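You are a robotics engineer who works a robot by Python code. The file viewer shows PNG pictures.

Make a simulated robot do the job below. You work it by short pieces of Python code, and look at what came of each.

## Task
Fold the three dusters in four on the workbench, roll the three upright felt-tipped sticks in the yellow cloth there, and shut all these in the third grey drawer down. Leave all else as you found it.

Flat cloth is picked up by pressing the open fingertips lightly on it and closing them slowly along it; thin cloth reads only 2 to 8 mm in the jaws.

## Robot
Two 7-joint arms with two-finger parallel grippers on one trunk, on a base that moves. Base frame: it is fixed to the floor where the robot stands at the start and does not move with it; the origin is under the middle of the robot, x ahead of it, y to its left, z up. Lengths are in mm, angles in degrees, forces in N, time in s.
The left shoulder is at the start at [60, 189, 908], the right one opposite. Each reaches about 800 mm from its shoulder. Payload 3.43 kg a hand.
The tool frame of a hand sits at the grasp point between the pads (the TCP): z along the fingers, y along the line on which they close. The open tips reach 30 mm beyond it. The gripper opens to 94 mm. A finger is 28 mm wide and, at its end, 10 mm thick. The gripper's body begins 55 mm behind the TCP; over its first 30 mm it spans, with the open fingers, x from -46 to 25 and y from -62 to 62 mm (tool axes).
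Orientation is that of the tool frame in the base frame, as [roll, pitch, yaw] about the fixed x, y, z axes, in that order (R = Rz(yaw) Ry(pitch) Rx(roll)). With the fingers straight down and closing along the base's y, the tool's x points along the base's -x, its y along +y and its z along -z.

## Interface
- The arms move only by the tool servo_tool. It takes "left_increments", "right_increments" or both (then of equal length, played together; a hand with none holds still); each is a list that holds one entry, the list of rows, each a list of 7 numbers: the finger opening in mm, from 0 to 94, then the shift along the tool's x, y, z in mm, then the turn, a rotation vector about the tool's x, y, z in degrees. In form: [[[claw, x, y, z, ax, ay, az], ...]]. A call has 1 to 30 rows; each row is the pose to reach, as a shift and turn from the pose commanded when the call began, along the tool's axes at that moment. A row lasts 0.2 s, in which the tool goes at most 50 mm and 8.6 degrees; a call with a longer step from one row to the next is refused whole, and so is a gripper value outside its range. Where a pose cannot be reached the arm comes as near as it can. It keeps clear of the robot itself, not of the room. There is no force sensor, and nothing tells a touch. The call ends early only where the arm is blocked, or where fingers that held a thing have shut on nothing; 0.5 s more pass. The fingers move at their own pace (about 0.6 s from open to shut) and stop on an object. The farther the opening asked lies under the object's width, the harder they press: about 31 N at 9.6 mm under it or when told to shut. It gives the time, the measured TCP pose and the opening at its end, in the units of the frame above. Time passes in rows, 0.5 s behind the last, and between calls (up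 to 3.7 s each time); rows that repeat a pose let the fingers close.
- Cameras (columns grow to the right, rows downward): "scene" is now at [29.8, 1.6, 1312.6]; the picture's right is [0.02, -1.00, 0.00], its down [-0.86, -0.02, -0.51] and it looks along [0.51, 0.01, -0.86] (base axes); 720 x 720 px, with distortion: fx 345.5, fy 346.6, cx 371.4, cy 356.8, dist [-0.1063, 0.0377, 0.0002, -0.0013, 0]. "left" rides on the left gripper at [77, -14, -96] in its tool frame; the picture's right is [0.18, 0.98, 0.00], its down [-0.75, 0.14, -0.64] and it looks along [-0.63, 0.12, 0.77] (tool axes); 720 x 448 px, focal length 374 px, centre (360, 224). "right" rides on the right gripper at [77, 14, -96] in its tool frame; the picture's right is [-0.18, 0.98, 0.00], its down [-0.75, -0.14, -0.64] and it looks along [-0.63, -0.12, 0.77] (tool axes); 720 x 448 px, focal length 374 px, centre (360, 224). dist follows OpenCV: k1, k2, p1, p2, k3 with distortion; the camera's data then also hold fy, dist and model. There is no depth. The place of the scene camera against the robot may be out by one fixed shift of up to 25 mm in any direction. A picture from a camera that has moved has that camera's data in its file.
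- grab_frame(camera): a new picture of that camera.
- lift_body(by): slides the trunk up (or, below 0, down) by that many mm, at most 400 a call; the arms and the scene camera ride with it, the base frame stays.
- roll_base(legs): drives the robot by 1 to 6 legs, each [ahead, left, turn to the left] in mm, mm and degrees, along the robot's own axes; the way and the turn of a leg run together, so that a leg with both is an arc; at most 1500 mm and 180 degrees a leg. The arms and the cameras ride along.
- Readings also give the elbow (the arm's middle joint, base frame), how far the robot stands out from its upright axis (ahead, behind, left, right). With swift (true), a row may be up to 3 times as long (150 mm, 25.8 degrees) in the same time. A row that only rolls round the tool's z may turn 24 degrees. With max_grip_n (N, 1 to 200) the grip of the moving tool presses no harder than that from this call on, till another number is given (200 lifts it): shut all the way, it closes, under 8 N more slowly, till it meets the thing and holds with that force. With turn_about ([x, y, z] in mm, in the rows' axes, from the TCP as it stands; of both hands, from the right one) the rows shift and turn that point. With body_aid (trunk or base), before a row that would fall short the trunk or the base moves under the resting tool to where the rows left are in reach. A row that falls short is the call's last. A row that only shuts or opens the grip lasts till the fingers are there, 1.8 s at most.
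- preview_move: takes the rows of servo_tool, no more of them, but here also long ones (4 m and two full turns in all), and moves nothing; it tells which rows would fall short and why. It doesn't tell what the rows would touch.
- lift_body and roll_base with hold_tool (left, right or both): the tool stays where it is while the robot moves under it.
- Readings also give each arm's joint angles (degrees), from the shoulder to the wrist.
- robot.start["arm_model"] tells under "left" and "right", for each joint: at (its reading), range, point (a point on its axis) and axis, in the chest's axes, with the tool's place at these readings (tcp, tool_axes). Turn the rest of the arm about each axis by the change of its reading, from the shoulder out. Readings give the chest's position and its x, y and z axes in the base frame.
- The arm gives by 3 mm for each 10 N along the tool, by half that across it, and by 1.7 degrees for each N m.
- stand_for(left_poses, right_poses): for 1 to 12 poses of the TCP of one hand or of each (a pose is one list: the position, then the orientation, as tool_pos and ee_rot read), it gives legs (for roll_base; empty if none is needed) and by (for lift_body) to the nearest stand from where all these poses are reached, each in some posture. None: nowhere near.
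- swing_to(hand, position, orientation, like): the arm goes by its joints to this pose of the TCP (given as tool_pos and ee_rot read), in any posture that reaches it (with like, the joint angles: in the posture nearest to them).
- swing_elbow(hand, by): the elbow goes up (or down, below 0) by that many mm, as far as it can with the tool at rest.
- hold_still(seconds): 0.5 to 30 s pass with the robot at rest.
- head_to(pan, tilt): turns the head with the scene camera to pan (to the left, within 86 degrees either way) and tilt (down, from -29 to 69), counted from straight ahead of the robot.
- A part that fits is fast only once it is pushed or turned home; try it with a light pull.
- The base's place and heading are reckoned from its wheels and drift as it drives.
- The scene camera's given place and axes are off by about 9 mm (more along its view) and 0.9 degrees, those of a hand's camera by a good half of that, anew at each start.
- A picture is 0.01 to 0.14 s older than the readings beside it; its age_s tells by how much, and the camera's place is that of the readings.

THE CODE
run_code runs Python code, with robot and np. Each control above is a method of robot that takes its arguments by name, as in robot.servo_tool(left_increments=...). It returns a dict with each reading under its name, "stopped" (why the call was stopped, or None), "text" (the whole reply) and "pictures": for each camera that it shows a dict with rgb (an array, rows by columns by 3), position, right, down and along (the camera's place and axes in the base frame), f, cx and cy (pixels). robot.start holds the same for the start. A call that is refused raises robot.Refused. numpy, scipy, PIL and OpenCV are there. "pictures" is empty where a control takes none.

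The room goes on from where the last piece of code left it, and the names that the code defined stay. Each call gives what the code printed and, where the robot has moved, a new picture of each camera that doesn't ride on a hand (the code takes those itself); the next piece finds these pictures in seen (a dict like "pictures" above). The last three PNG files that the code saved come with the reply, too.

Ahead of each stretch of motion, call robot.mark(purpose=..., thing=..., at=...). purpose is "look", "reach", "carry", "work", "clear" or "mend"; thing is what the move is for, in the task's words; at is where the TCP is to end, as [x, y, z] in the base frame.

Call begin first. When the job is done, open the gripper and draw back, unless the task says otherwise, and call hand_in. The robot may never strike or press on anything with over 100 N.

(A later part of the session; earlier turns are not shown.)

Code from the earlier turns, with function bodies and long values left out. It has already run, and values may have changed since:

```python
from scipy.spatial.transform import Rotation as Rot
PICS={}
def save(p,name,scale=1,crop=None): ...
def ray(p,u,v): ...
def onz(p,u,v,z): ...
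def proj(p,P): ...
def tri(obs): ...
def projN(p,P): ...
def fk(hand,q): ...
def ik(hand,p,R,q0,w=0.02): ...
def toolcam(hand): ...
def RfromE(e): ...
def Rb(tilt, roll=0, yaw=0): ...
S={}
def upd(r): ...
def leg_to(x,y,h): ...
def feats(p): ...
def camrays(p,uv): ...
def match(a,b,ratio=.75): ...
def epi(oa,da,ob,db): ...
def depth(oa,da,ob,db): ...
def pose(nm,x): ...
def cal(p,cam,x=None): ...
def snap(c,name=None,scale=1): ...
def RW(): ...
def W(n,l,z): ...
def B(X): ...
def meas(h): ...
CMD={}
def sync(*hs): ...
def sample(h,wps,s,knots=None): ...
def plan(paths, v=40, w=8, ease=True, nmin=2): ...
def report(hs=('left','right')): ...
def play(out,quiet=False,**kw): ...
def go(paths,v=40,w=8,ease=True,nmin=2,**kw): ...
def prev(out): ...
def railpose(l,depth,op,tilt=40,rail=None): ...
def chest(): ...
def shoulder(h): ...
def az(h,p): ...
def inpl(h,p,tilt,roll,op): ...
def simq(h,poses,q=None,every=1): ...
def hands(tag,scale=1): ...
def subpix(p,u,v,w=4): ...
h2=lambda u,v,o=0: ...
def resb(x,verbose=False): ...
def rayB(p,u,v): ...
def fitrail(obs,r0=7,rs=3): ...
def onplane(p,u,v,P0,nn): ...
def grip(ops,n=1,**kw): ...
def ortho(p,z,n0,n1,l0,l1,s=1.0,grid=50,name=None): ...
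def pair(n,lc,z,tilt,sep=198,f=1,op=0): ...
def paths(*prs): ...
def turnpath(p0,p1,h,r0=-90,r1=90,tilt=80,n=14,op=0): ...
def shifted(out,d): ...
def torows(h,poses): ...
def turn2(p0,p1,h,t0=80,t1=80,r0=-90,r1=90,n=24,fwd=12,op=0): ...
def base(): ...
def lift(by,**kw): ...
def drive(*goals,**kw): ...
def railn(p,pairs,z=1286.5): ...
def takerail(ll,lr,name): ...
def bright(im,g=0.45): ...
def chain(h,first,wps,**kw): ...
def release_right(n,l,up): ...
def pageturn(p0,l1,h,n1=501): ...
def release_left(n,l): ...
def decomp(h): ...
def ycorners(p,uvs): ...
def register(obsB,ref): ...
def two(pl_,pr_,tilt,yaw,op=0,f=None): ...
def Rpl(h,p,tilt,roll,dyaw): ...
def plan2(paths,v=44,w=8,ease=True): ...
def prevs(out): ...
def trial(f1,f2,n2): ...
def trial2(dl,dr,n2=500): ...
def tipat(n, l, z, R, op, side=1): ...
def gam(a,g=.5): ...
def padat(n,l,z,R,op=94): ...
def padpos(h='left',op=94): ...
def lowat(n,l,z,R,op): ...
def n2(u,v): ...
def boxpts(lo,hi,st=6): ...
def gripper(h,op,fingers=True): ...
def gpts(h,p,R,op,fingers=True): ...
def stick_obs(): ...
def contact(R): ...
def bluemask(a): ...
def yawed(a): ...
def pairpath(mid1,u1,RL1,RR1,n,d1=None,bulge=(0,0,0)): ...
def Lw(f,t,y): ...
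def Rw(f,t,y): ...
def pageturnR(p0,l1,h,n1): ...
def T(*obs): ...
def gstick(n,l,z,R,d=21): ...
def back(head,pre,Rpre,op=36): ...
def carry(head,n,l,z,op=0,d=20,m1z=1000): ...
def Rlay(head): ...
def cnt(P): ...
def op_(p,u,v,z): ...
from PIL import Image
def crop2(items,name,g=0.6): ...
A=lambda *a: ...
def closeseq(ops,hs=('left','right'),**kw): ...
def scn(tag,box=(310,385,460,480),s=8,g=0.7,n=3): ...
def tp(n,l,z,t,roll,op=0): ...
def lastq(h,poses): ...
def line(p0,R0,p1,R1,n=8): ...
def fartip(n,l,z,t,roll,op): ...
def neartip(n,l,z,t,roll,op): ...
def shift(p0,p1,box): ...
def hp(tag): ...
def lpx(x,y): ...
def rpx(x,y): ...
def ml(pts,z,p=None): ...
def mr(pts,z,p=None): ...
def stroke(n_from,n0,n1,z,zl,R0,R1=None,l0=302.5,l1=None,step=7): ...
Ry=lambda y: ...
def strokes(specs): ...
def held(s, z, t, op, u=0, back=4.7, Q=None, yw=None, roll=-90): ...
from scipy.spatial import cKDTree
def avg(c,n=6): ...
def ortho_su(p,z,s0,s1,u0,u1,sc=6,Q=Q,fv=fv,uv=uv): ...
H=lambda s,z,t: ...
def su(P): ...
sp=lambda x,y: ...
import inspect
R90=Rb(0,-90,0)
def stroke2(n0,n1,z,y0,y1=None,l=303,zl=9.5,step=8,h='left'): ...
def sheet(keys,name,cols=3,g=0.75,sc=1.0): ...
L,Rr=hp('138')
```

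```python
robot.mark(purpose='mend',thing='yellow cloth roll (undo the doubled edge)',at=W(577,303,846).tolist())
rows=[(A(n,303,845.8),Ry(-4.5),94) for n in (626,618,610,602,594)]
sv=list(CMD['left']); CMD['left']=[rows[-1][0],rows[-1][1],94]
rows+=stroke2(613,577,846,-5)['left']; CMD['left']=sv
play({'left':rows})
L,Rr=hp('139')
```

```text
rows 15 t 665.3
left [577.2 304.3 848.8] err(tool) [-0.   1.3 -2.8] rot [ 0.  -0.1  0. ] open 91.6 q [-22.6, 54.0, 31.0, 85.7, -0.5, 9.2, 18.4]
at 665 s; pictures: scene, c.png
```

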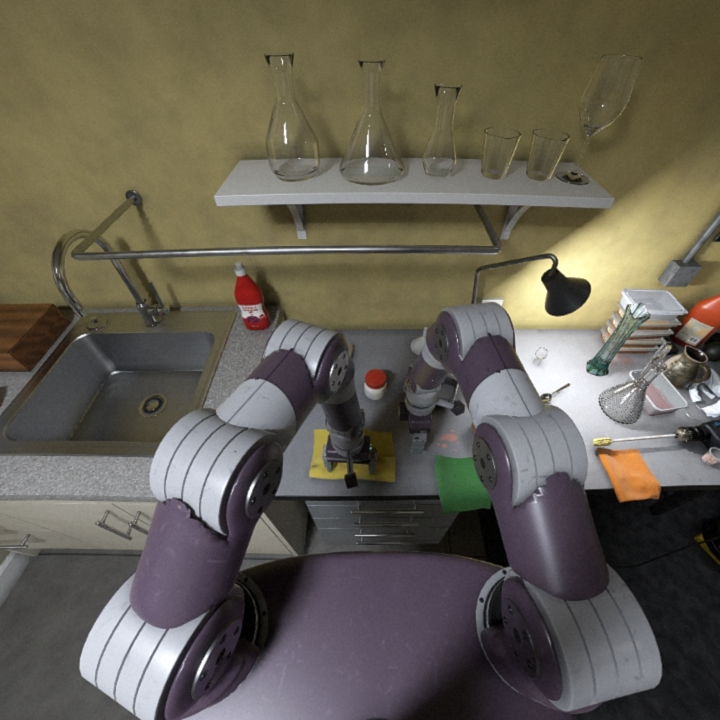

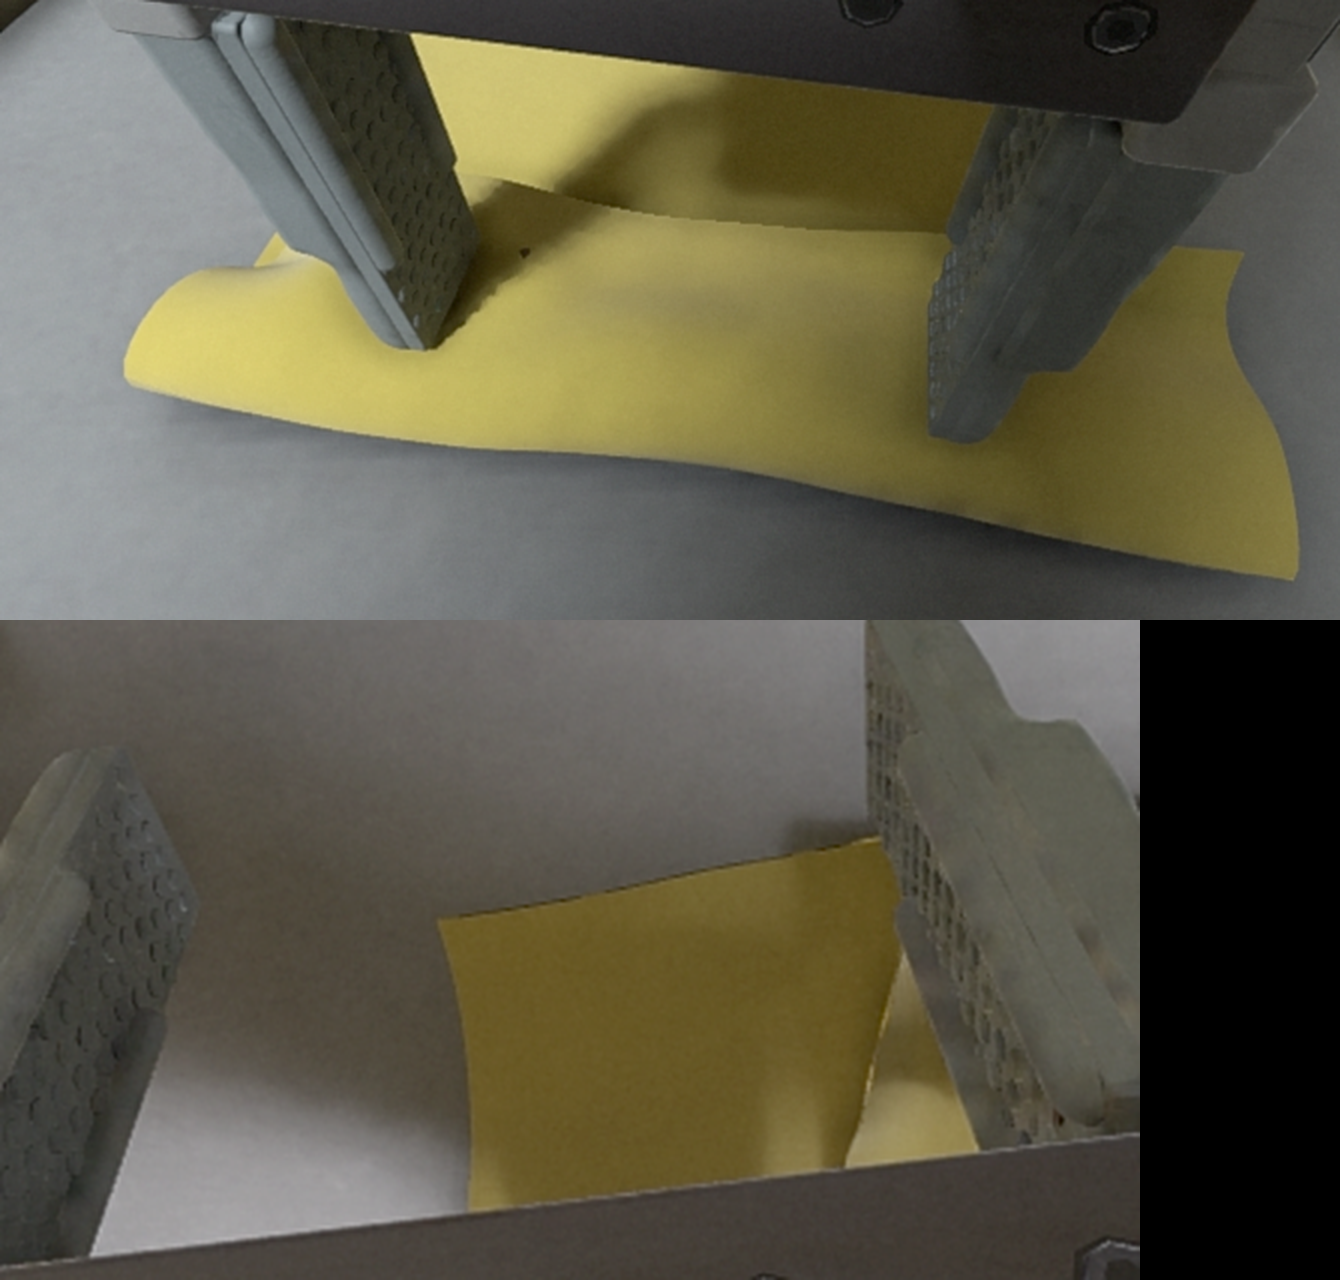

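```python
report()
L,Rr=hp('139')
print('rear',np.round(ml([(130,385),(400,440),(660,460),(830,487),(930,507),(1100,545),(1295,578)],810)).tolist())
for z in (806,812,818,823):
    print(z,'edge',np.round(ml([(278,235),(480,176),(560,193),(660,214),(750,224),(860,231),(945,234),(1243,253)],z))[:,:2].tolist())
    print('   R',np.round(mr([(900,960),(880,1030),(865,1100),(845,1165)],z))[:,:2].tolist())
print('brown',np.round(ml([(524,253)],822)),'grey',np.round(ml([(1050,470)],818)))
p=scn('139',box=(300,410,410,495),s=10)
```

```text
left [577.2 304.3 848.8] err(tool) [-0.   1.3 -2.8] rot [ 0.  -0.1  0. ] open 91.6 q [-22.6, 54.0, 31.0, 85.7, -0.5, 9.2, 18.4]
right [663.4 139.  867.8] err(tool) [1.  1.6 0.2] rot [-0.1 -0.   0.3] open 93.6 q [-9.4, 66.4, 8.0, 85.5, 0.0, 20.2, -80.5]
rear [[561.0, 415.0, 810.0], [555.0, 358.0, 810.0], [556.0, 308.0, 810.0], [554.0, 276.0, 810.0], [552.0, 258.0, 810.0], [548.0, 228.0, 810.0], [546.0, 196.0, 810.0]]
806 edge [[603.0, 407.0], [627.0, 365.0], [623.0, 343.0], [619.0, 317.0], [618.0, 295.0], [618.0, 268.0], [620.0, 247.0], [621.0, 176.0]]
   R [[602.0, 222.0], [605.0, 242.0], [608.0, 264.0], [613.0, 287.0]]
812 edge [[599.0, 402.0], [621.0, 362.0], [618.0, 341.0], [614.0, 316.0], [613.0, 295.0], [614.0, 269.0], [615.0, 249.0], [616.0, 181.0]]
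   R [[603.0, 216.0], [607.0, 235.0], [610.0, 256.0], [614.0, 279.0]]
818 edge [[594.0, 397.0], [616.0, 359.0], [613.0, 339.0], [609.0, 315.0], [608.0, 294.0], [609.0, 270.0], [610.0, 251.0], [611.0, 186.0]]
   R [[605.0, 209.0], [608.0, 228.0], [611.0, 248.0], [616.0, 270.0]]
823 edge [[591.0, 393.0], [612.0, 356.0], [608.0, 337.0], [605.0, 314.0], [604.0, 294.0], [604.0, 271.0], [606.0, 253.0], [607.0, 190.0]]
   R [[606.0, 204.0], [610.0, 222.0], [612.0, 242.0], [617.0, 263.0]]
brown [[592. 341. 822.]] grey [[558. 238. 818.]]
at 665 s; pictures: c.png, sc.png
```

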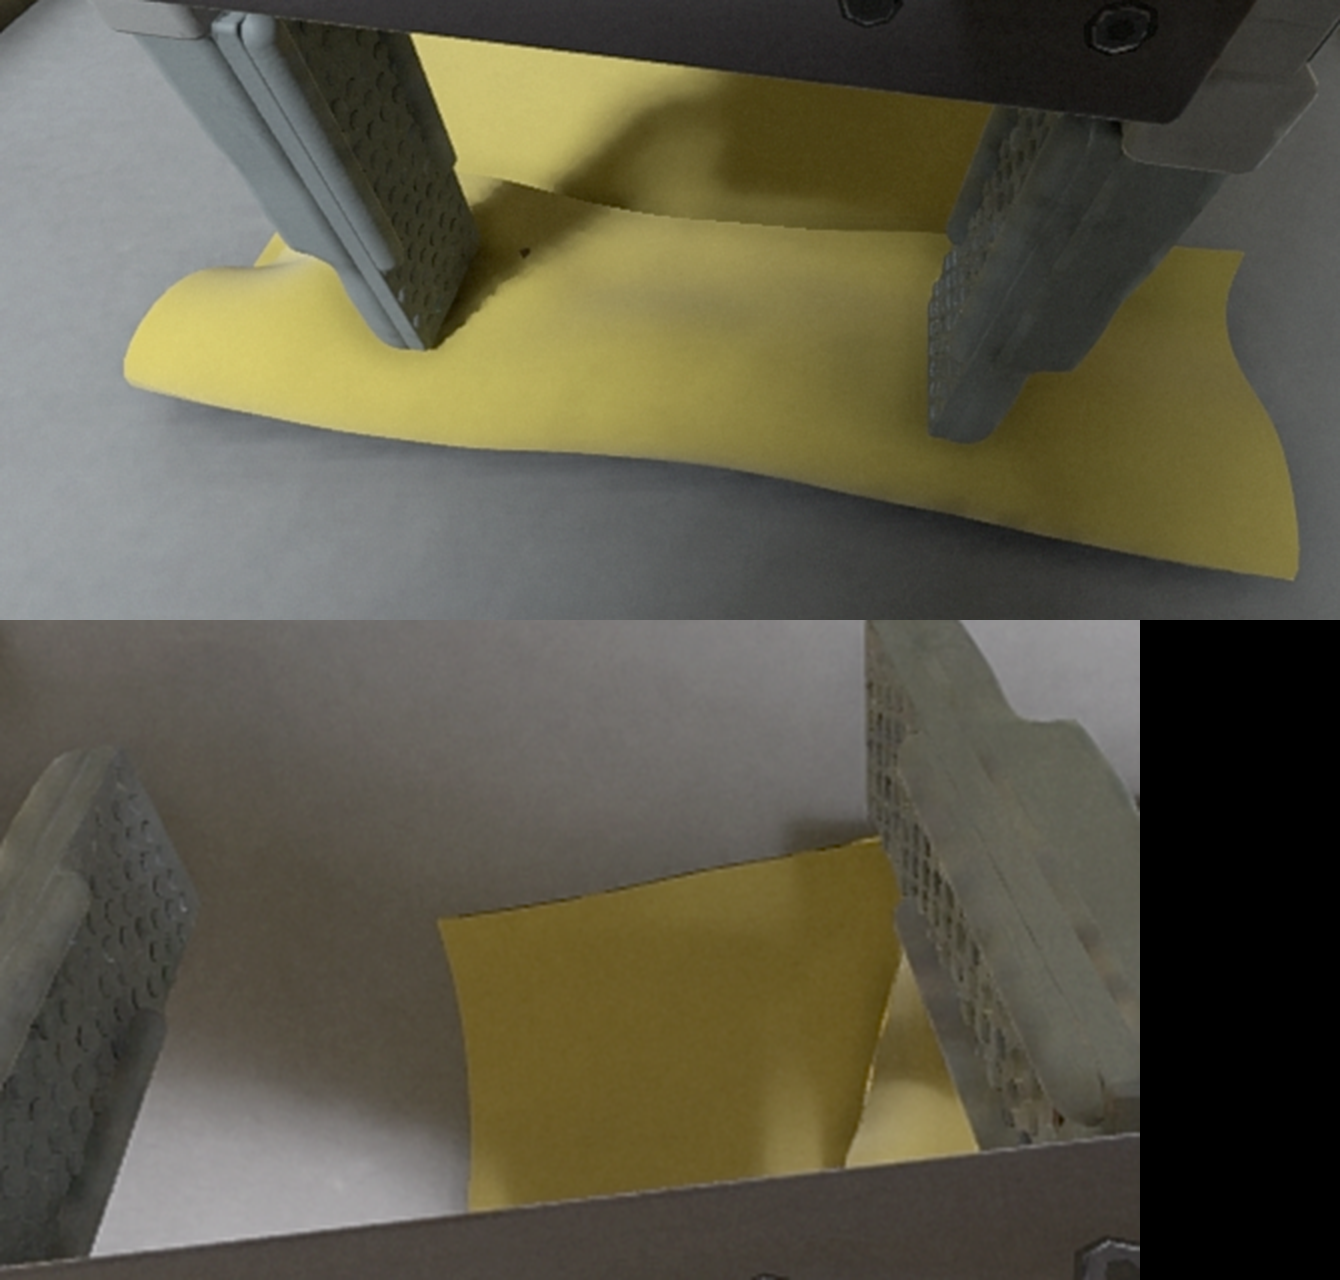

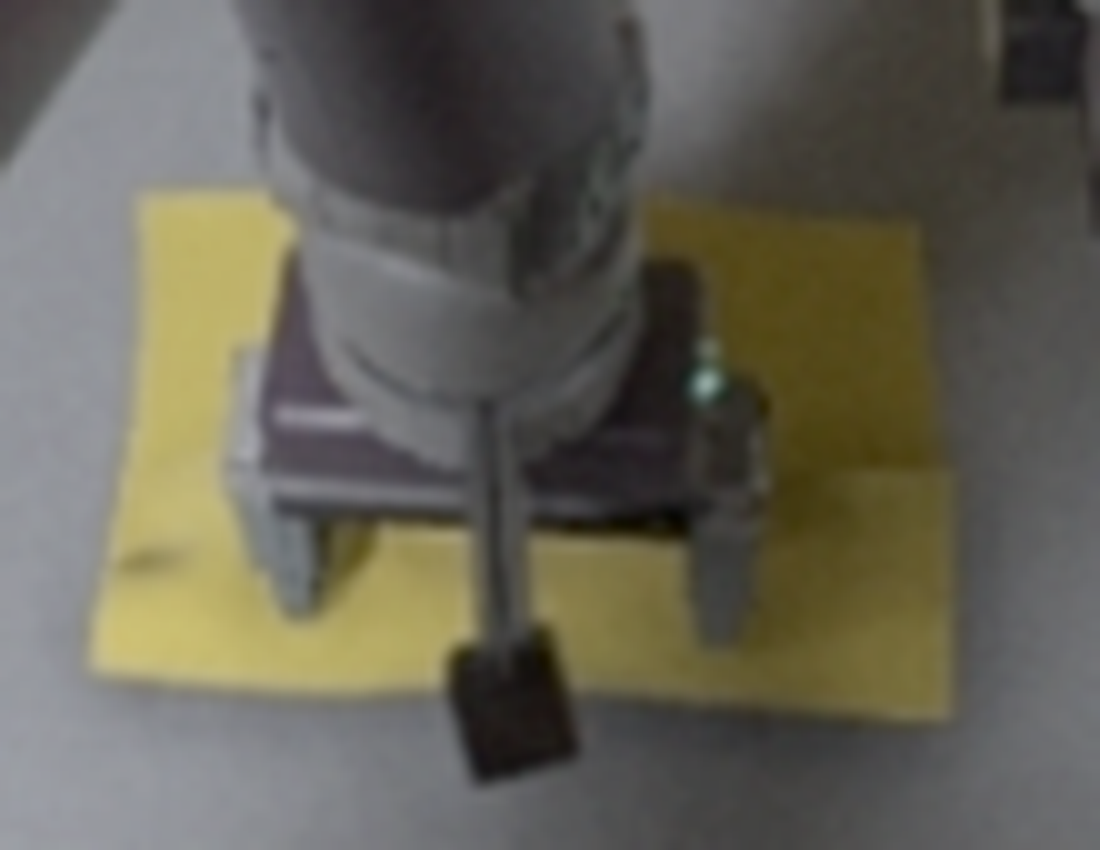

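```python
robot.mark(purpose='mend',thing='yellow cloth roll (undo the doubled edge)',at=W(557,303,846).tolist())
o=stroke2(595,557,846,-6.5,-5.5)
simq('left',o['left'],every=4)
play(o)
L,Rr=hp('140')
```

```text
left 0 [577. 303. 854.] [-23  53  31  86   0  10  18] 0.0
left 4 [595. 303. 846.] [-22  57  29  82   0  13  15] 0.0
left 8 [565. 303. 846.] [-23  54  32  87   0   8  18] 0.0
left 9 [557. 303. 846.] [-24  53  33  88   0   6  19] 0.0
rows 10 t 667.6
left [556.8 304.  849. ] err(tool) [ 0.3  1.  -3. ] rot [ 0.1 -0.2  0. ] open 91.6 q [-23.9, 51.9, 33.2, 88.9, 0.1, 5.8, 18.7]
at 668 s; pictures: scene, c.png
```

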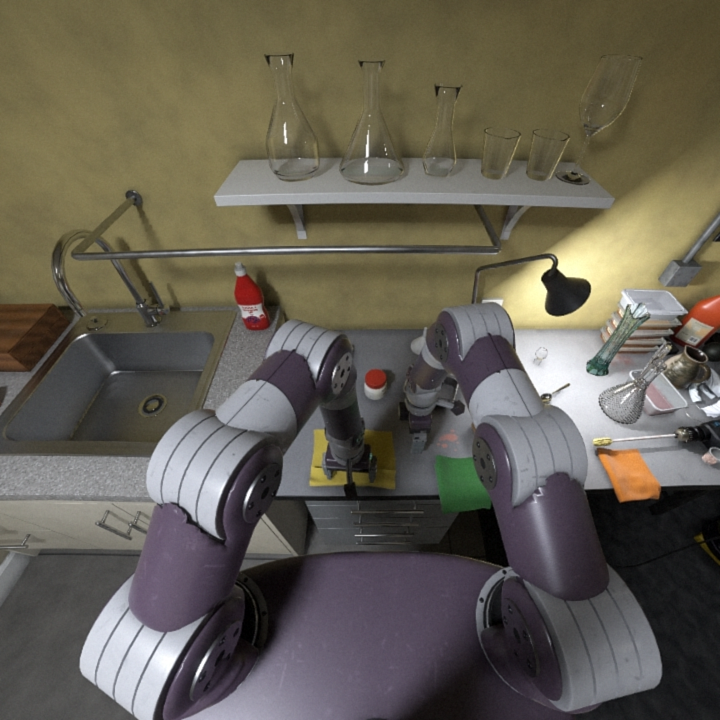

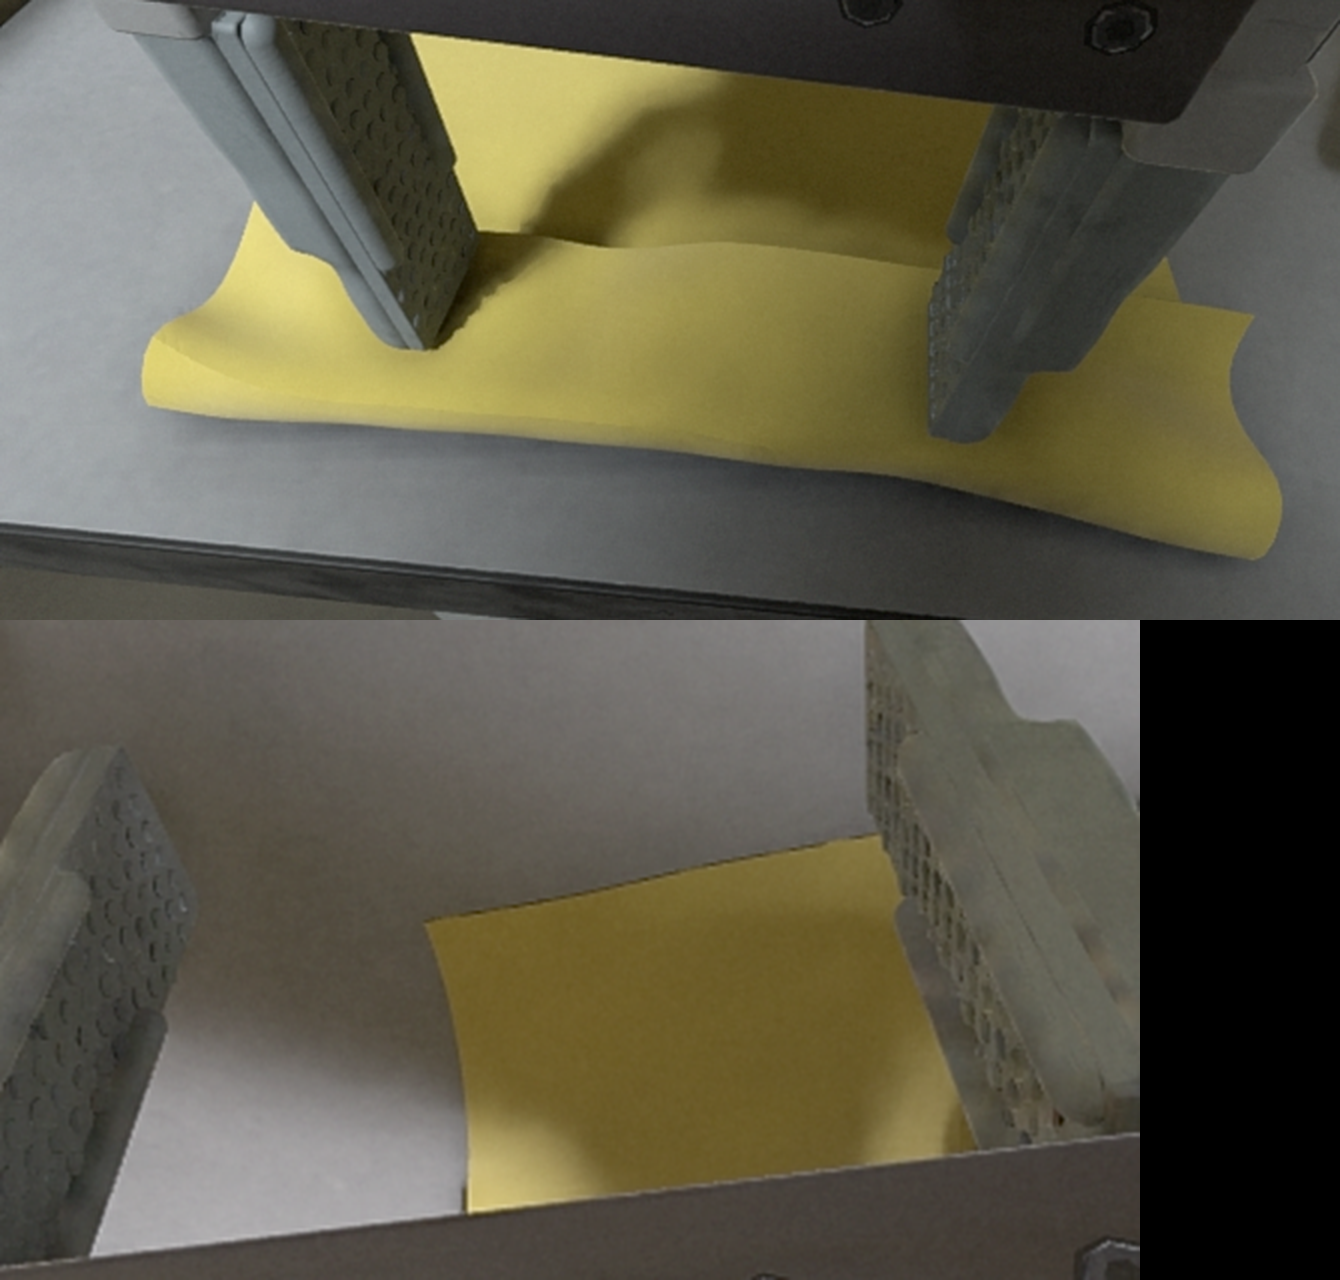

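```python
print('rear',np.round(ml([(148,405),(400,427),(660,450),(830,472),(930,484),(1100,525),(1255,559)],810)).tolist())
print('edge',np.round(ml([(255,205),(480,231),(610,247),(720,242),(860,259),(930,267),(1253,316)],822))[:,:2].tolist())
print('tail',np.round(mr([(426,922),(440,960),(450,1000),(458,1040),(464,1090),(468,1150),(468,1210)],805),1).tolist())
print('side',np.round(mr([(500,910),(650,880),(870,838)],805),1).tolist())
p=scn('140',box=(300,410,410,495),s=10)
im=ortho(p,805,500,760,160,450,s=3.5,grid=20); Image.fromarray(gam(im,0.7)).save('o.png')
for k in ['l92','r92','l93','r93','l94','r94']:
    q=PICS[k]; print(k,[kk for kk in q.keys()][:12] if k=='l92' else '', np.round(B(np.array(q['position'])),1))
```

```text
rear [[538.0, 409.0, 810.0], [538.0, 359.0, 810.0], [538.0, 308.0, 810.0], [536.0, 276.0, 810.0], [536.0, 257.0, 810.0], [531.0, 228.0, 810.0], [527.0, 202.0, 810.0]]
edge [[580.0, 402.0], [577.0, 352.0], [576.0, 323.0], [579.0, 300.0], [578.0, 271.0], [577.0, 256.0], [571.0, 192.0]]
tail [[690.4, 194.1, 805.0], [690.3, 204.4, 805.0], [691.1, 215.6, 805.0], [692.3, 227.6, 805.0], [694.9, 243.6, 805.0], [699.0, 264.6, 805.0], [704.5, 288.0, 805.0]]
side [[675.9, 194.0, 805.0], [647.2, 192.4, 805.0], [607.0, 190.6, 805.0]]
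l92 ['position', 'right', 'down', 'along', 'f', 'cx', 'cy', 'age_s', 'rgb', 'raw', 'cam', 'st'] [533.1 475.1 929.7]
r92  [546.6 121.3 940.8]
l93  [533.5 474.9 929.7]
r93  [545.3 121.9 927.8]
l94  [533.5 474.4 930.2]
r94  [546.2 121.7 927.9]
at 668 s; pictures: sc.png, o.png
```

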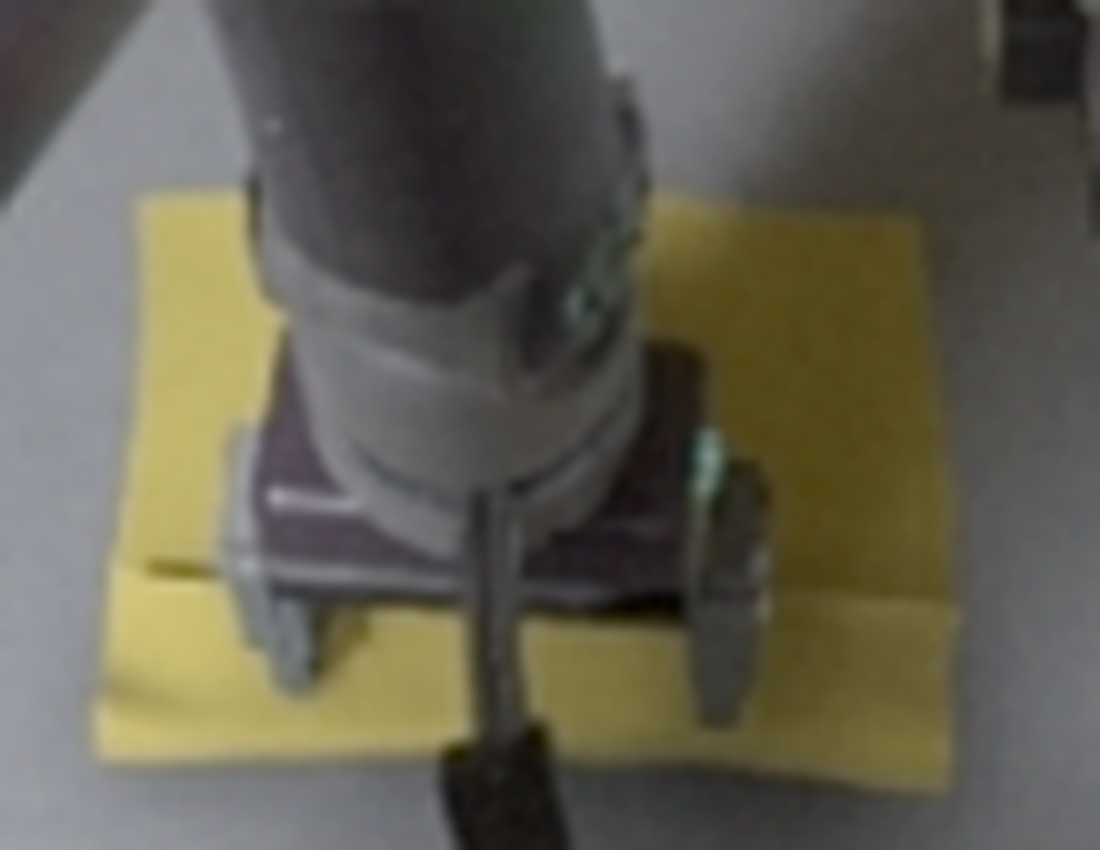

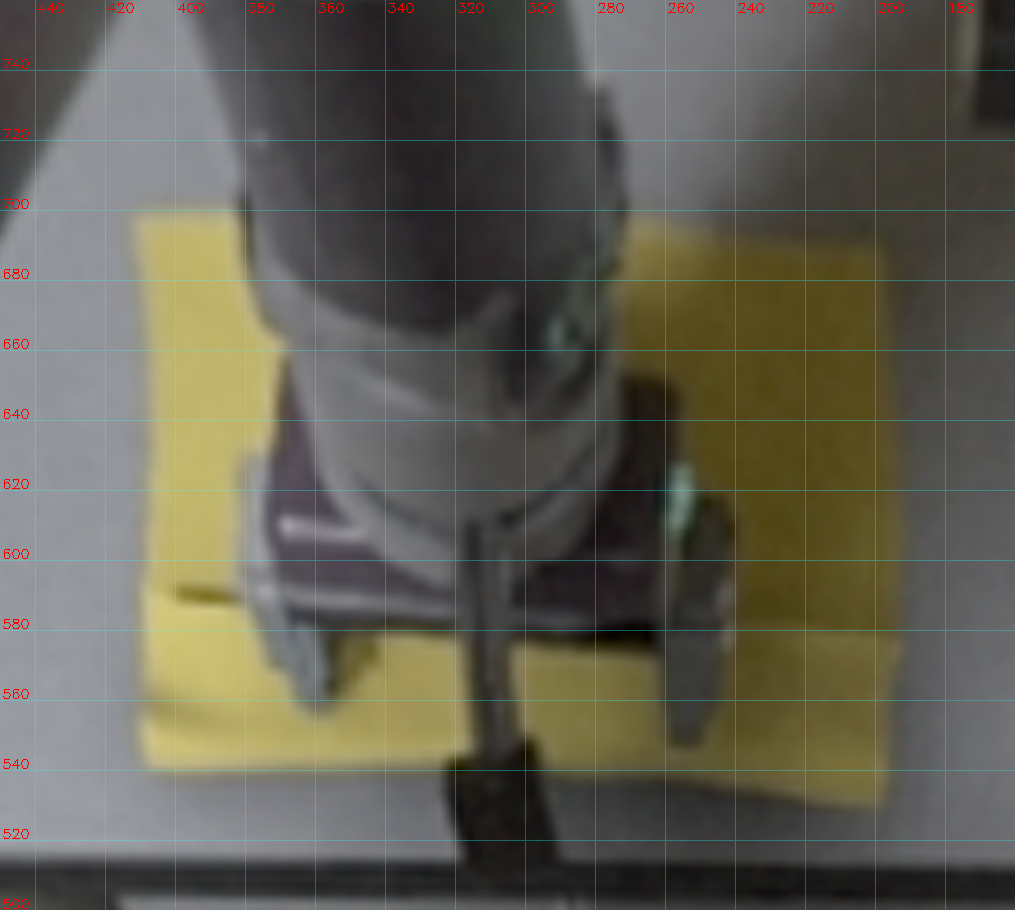

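```python
st=PICS['l93']['st']; print(type(st), list(st.keys()) if hasattr(st,'keys') else st)
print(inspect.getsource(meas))
for k in ['l84','l88','l92','l93','l94']:
    st=PICS[k]['st']
    try:
        for h in ('left','right'):
            pos=np.array(st[h+'_tool_pos']); R=RW().T@Rot.from_euler('xyz',st[h+'_ee_rot'],degrees=True).as_matrix()
            print(k,h,np.round(B(pos),1),'tilt',round(np.degrees(np.arcsin(R[0,2])),2),'lean',round(np.degrees(np.arcsin(R[1,2])),2),[st[x] for x in st if h in x and 'open' in x])
    except Exception as e: print(k,e)
```

```text
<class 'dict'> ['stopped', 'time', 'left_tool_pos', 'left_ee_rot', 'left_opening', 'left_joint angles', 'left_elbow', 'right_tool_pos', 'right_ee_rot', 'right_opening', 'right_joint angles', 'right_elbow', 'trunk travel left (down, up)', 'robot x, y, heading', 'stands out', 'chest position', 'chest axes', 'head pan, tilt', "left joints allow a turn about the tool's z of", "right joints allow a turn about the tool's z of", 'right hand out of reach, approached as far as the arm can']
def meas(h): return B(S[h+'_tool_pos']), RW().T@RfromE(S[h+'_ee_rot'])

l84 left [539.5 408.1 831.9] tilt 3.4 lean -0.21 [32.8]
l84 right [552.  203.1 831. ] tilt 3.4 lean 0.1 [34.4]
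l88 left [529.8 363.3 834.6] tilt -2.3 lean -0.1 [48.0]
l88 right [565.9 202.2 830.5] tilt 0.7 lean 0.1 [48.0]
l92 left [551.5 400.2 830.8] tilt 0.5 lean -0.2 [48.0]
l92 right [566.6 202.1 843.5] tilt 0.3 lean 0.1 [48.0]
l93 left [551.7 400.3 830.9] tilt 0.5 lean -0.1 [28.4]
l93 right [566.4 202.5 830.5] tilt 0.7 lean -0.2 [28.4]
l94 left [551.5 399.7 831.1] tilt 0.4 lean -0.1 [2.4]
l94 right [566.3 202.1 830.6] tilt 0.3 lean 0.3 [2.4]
at 668 s; pictures: none, as the robot has not moved
```

```python
RL=Rb(-0.4,90,0); RR=Rb(-0.4,-90,0)
paths={'left':[(A(559,303,860),Rb(0,3,-4),94),(A(605,345,876),Rb(0,38,-1),80),(A(660,374,868),Rb(0,74,0),56),(A(685,380,845),RL,40)],
       'right':[(A(665,141,868),R90,94),(A(667,160,869),R90,80),(A(674,205,866),R90,56),(A(679,228,845),RR,40)]}
o=plan(paths,v=30,w=8)
dm=[]
for (a,b) in zip(o['left'],o['right']):
    PL=gpts('left',*a); PR=gpts('right',*b); dm.append(round(cKDTree(PL).query(PR)[0].min()))
print(dm); simq('left',o['left'],every=4); simq('right',o['right'],every=4)
print(prevs(o))
```

```text
[50, 47, 49, 54, 60, 63, 63, 63, 62, 61, 60, 57, 56]
left 0 [559. 303. 859.] [-24  51  33  89   0   7  17] 0.0
left 4 [599. 340. 876.] [-16  51  30  87   0  13 -19] 0.0
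left 8 [647. 369. 871.] [-11  57  25  79   0  20 -55] 0.0
left 12 [685. 380. 845.] [ -8  67  20  67   0  26 -82] 0.0
right 0 [665. 141. 868.] [-10  67   8  85   0  21 -81] 0.0
right 4 [667. 157. 869.] [-12  68   7  84   0  22 -79] 0.0
right 8 [672. 193. 867.] [-16  70   6  80   0  24 -74] 0.0
right 12 [679. 228. 845.] [-20  77   4  72   0  28 -71] 0.0
every row is in reach
at 668 s; pictures: scene
```

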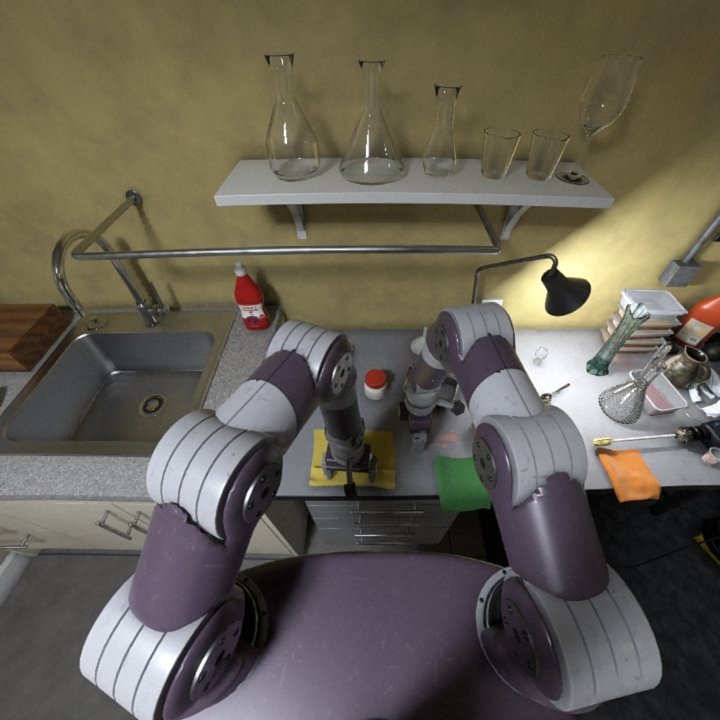

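```python
robot.mark(purpose='reach',thing='yellow cloth far edge',at=W(685,380,845).tolist())
o2={'left':[(A(557,303,853),CMD['left'][1],94)]+o['left'],'right':[tuple(CMD['right'])]+o['right']}
play(o2)
def hp2(tag,g=0.75):
    L=snap('left'); Rr=snap('right'); PICS['l'+tag]=L; PICS['r'+tag]=Rr
    a=Image.fromarray(gam(L['rgb'],g)[0:320]).resize((1440,640),Image.LANCZOS)
    b=Image.fromarray(gam(Rr['rgb'],g)[0:340]).resize((1440,680),Image.LANCZOS)
    o=Image.new('RGB',(1440,1320)); o.paste(a,(0,0)); o.paste(b,(0,640)); o.save('c.png')
    return L,Rr
def m2(pts,z):
    return np.round([op_(L,u/2,v/2,z) if v<640 else op_(Rr,u/2,(v-640)/2,z) for u,v in pts],1)[:,:2].tolist()
L,Rr=hp2('141'); p=scn('141',box=(295,410,415,500),s=9)
```

```text
rows 14 t 671.8
left [684.3 382.2 845.9] err(tool) [ 2.2 -0.7 -0.9] rot [-0.1 -0.2 -0.2] open 39.6 q [-8.0, 65.5, 21.6, 67.7, 0.5, 25.3, -82.0]
right [678.6 227.6 844.4] err(tool) [0.4 0.4 0.6] rot [-0.   0.1  0. ] open 51.6 q [-19.9, 75.5, 4.7, 72.6, 0.0, 27.4, -70.4]
at 672 s; pictures: scene, c.png, sc.png
```

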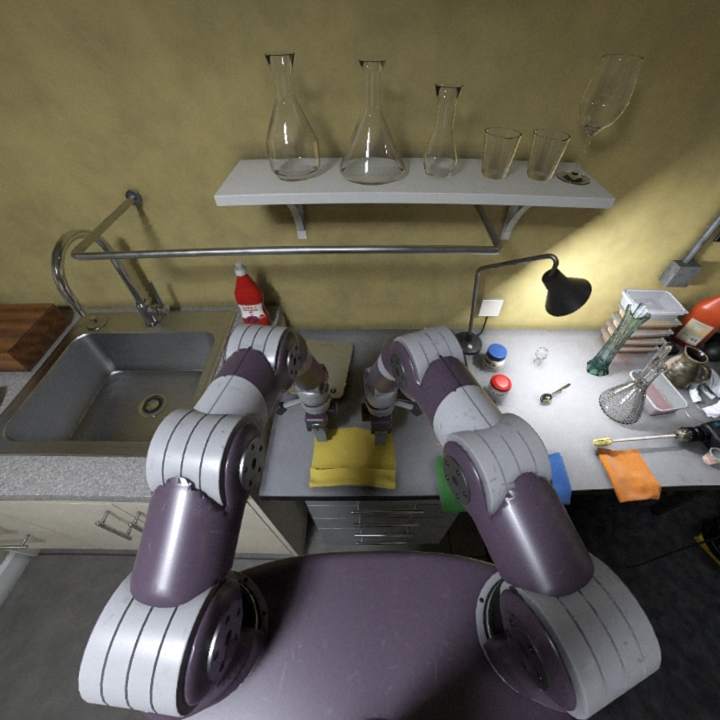

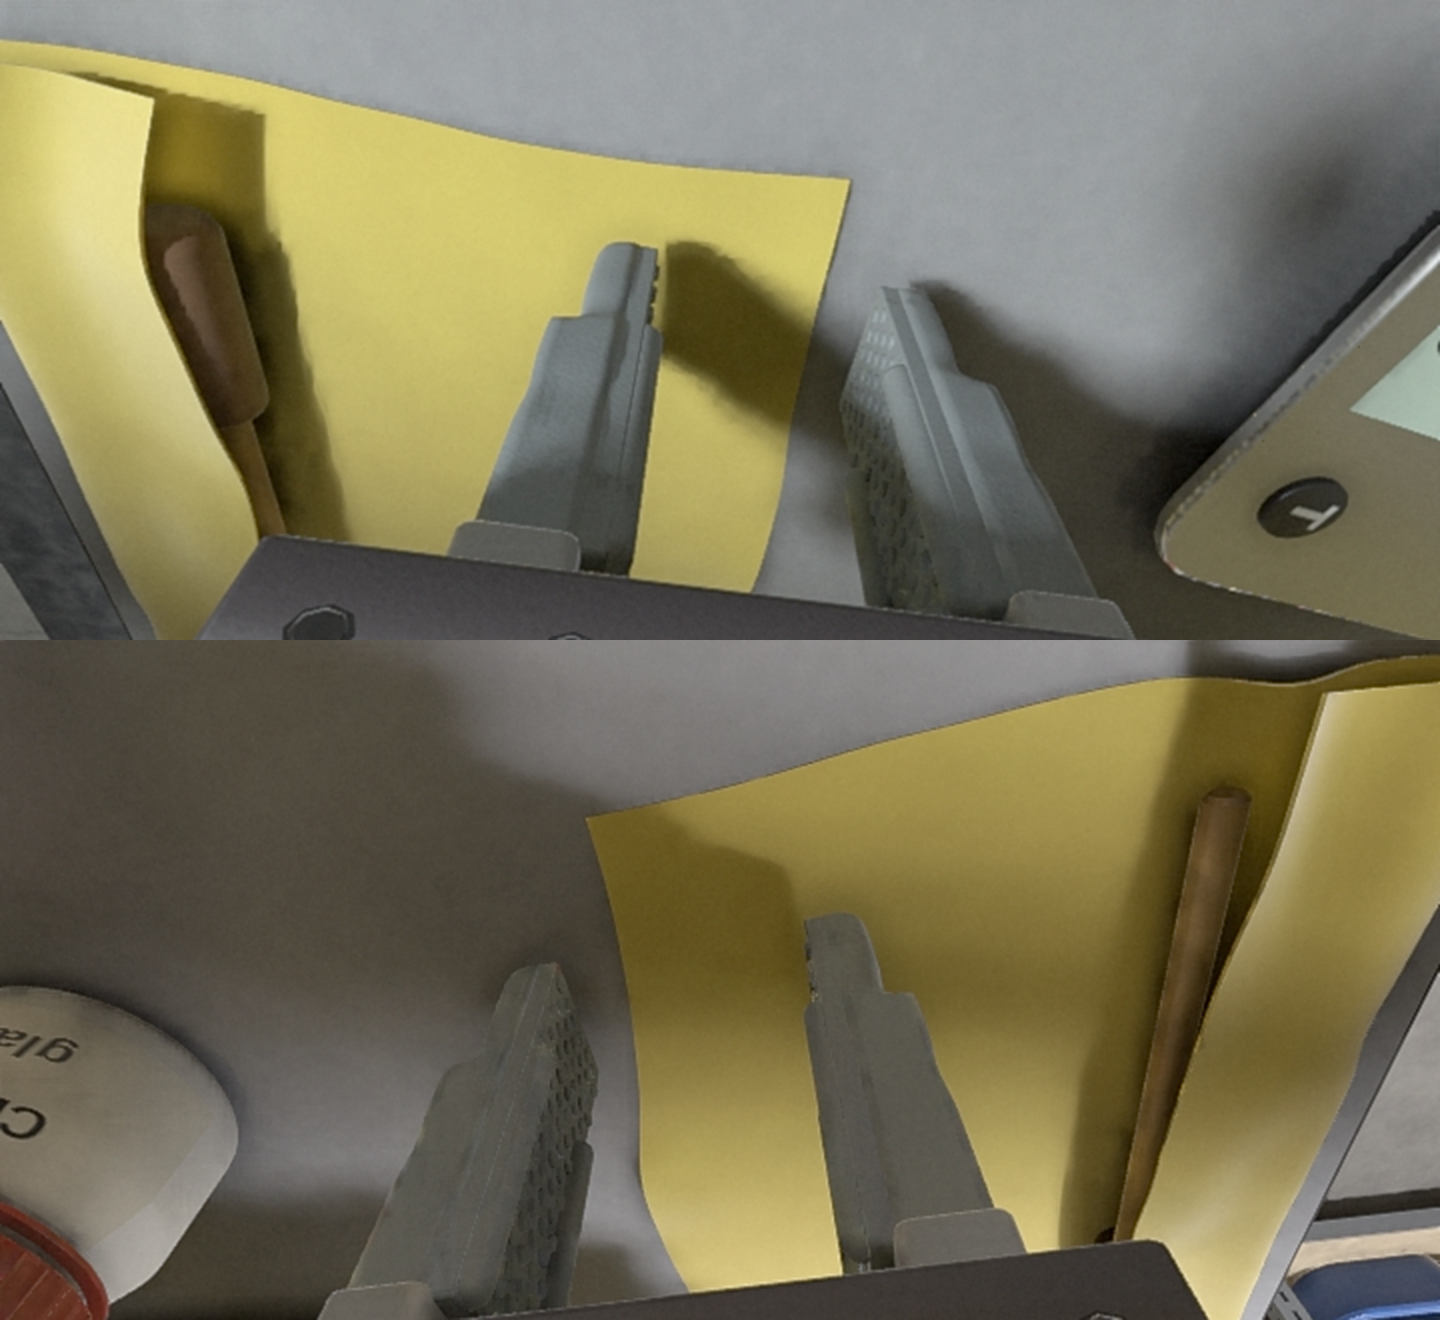

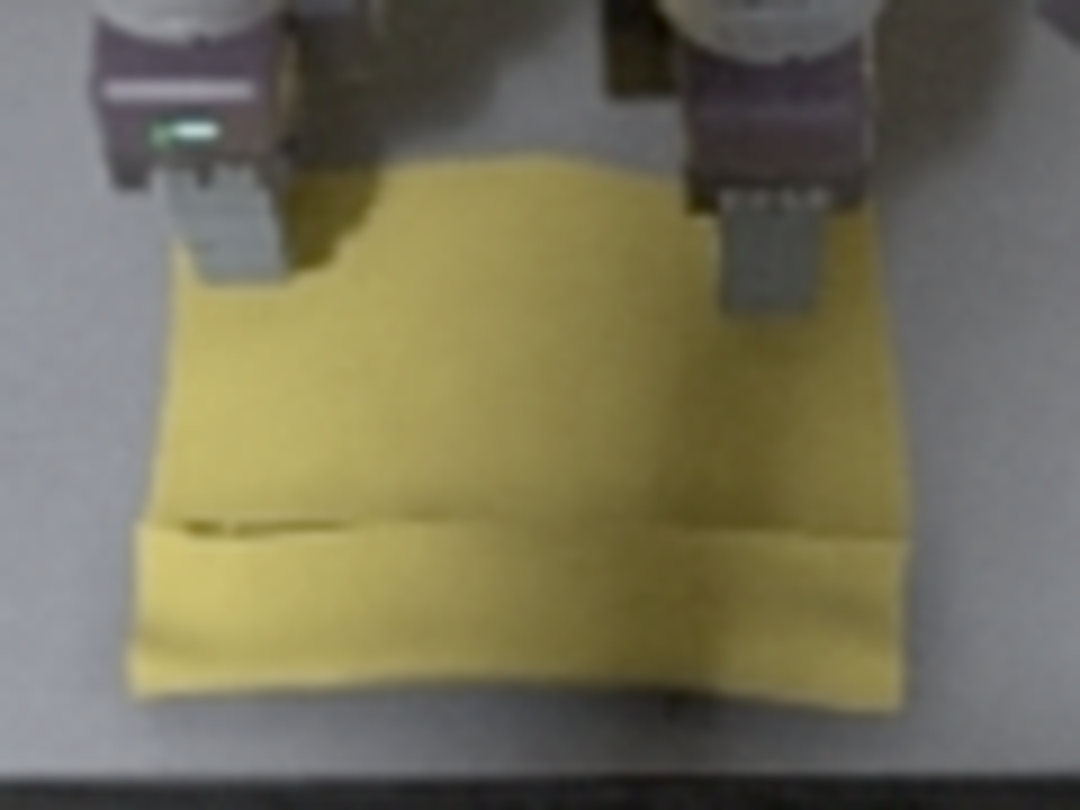

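```python
print('L edge',m2([(850,180),(825,280),(805,370),(785,470),(755,585)],805))
print('R edge',m2([(587,817),(615,920),(632,1010),(640,1100),(642,1185),(685,1285)],805))
print('brown head',m2([(185,215),(240,415)],814), 'shaft',m2([(265,520)],812),m2([(1225,800),(1130,1220)],810))
print('flap edge',m2([(153,100),(143,250),(255,520),(1325,695),(1215,990),(1140,1230)],822))
r=robot.hold_still(seconds=0.5) if False else None
print(S['left_opening'],S['right_opening'])
```

```text
L edge [[697.1, 409.9], [698.1, 389.1], [699.6, 366.8], [702.3, 336.7], [704.2, 291.6]]
R edge [[690.6, 193.4], [691.3, 214.6], [693.7, 236.5], [698.7, 262.6], [705.9, 292.4], [704.4, 339.7]]
brown head [[577.3, 383.9], [576.5, 336.5]] shaft [[573.7, 299.6]] [[578.0, 210.4], [575.4, 328.6]]
flap edge [[582.9, 407.4], [573.4, 380.0], [578.3, 311.0], [574.6, 191.1], [578.3, 243.0], [579.8, 316.9]]
39.6 51.6
at 672 s; pictures: none, as the robot has not moved
```

```python
robot.mark(purpose='reach',thing='yellow cloth far edge',at=W(685,380,829).tolist())
o={'left':[(A(685,380,z),RL,40) for z in (839,833,830,828.6)],'right':[(A(679,228,z),RR,40) for z in (839,833,830,828.4)]}
play(o,max_grip_n=200)
L,Rr=hp2('142')
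```

```text
rows 4 t 673.0
left [684.9 382.4 831.1] err(tool) [ 2.4 -0.1 -2.5] rot [-0.1 -0.2 -0.2] open 39.6 q [-8.0, 68.4, 21.3, 65.4, 0.4, 25.1, -81.9]
right [678.6 227.8 830.4] err(tool) [ 0.2  0.4 -2. ] rot [-0.1  0.1  0. ] open 40.4 q [-19.9, 78.0, 4.7, 70.3, 0.1, 27.4, -70.5]
at 673 s; pictures: scene, c.png
```

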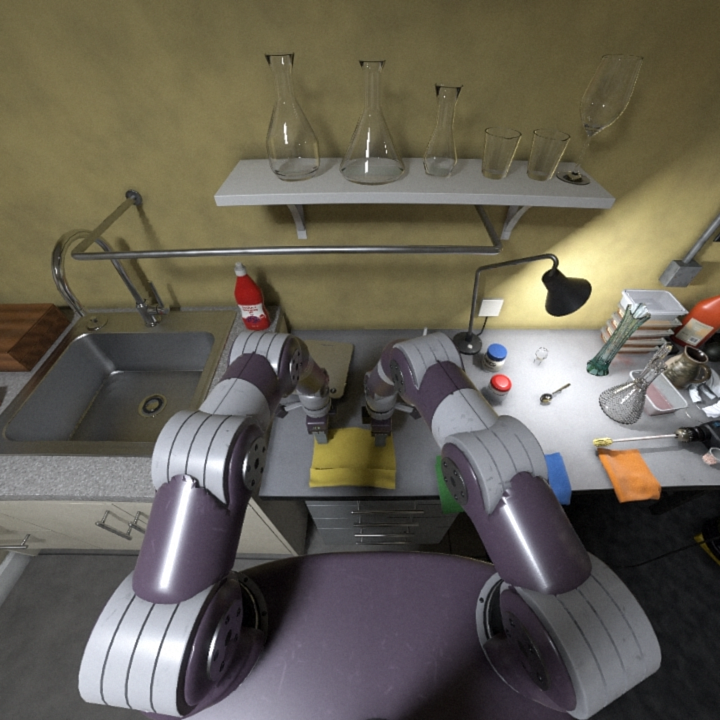

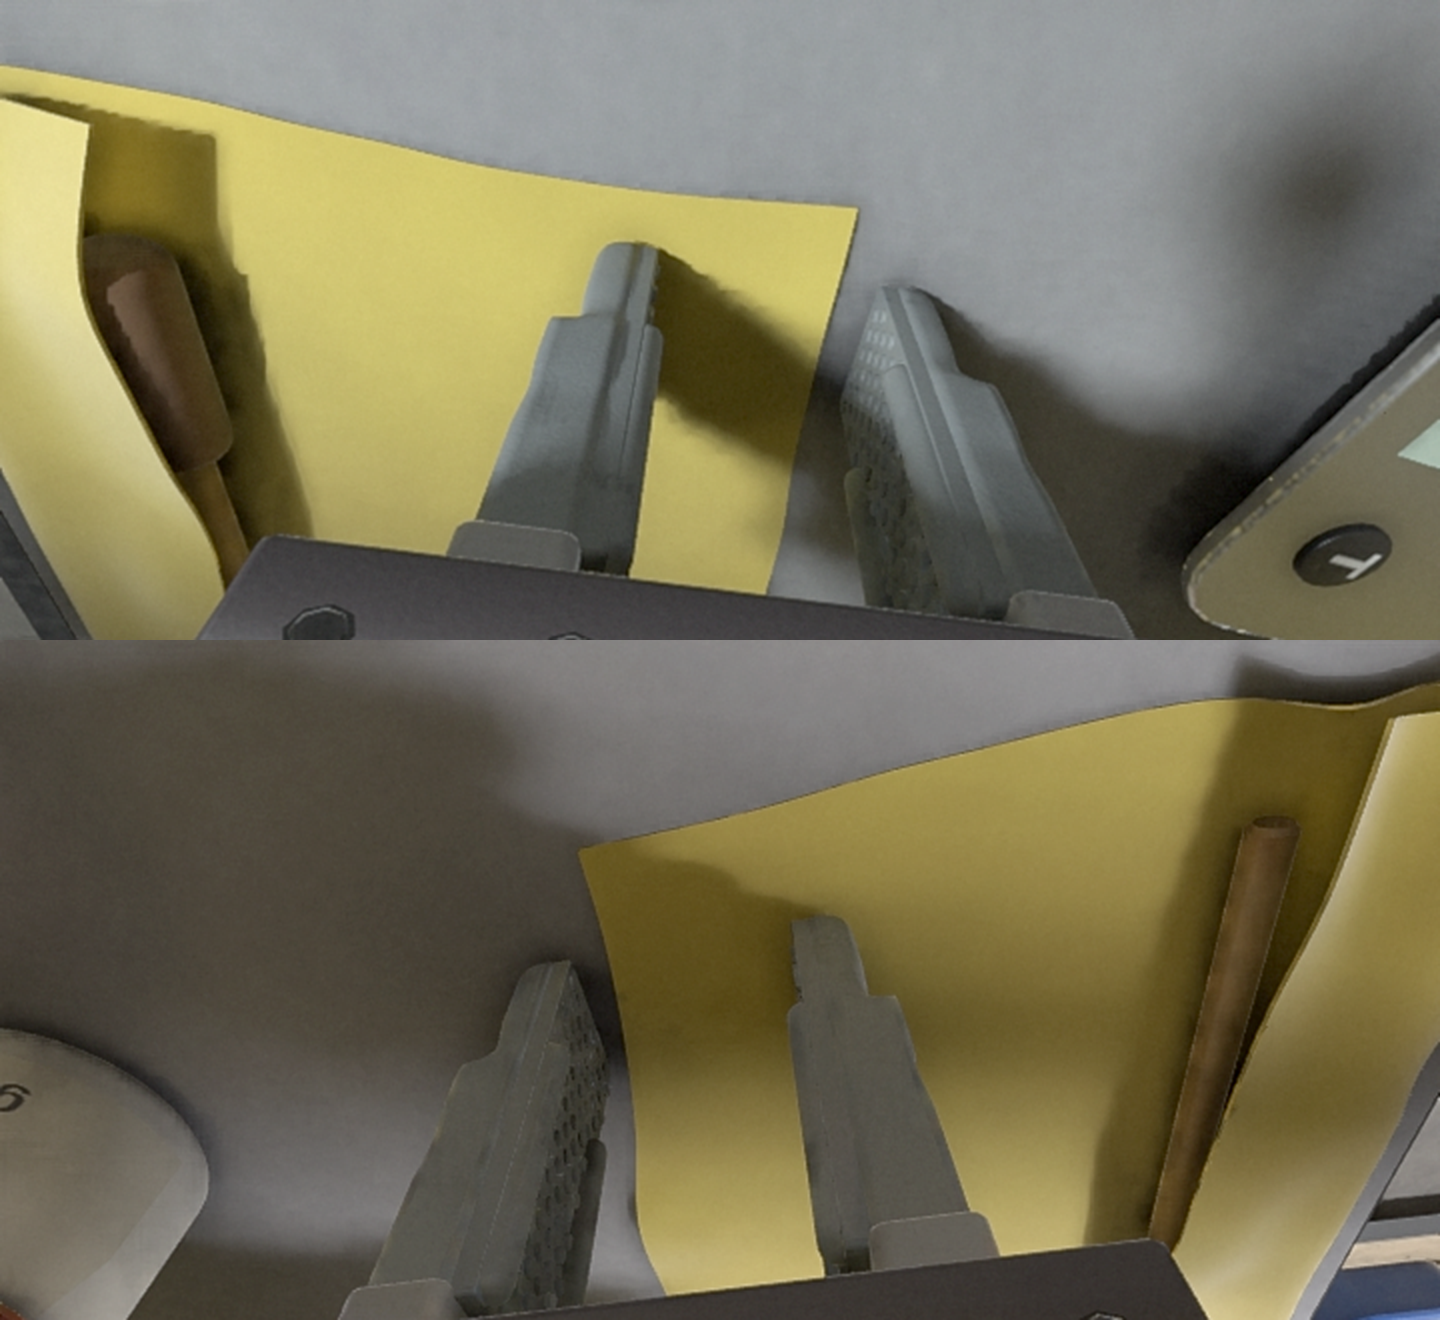

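```python
robot.mark(purpose='work',thing='yellow cloth far edge (pinch it)',at=W(685,380,829).tolist())
CMD['left'][0]=A(685,380,828.0)
closeseq([36,32,28,24])
L,Rr=hp2('143')
```

```text
rows 4 t 675.0
left [684.5 382.2 831. ] err(tool) [ 2.2 -0.5 -3. ] rot [ 0.  -0.  -0.1] open 24.0 q [-8.1, 68.6, 21.1, 65.2, 0.1, 25.4, -81.6]
right [678.8 227.5 830.5] err(tool) [ 0.5  0.2 -2.1] rot [-0.   0.1  0. ] open 24.0 q [-19.8, 78.1, 4.6, 70.1, 0.0, 27.4, -70.5]
at 675 s; pictures: scene, c.png
```

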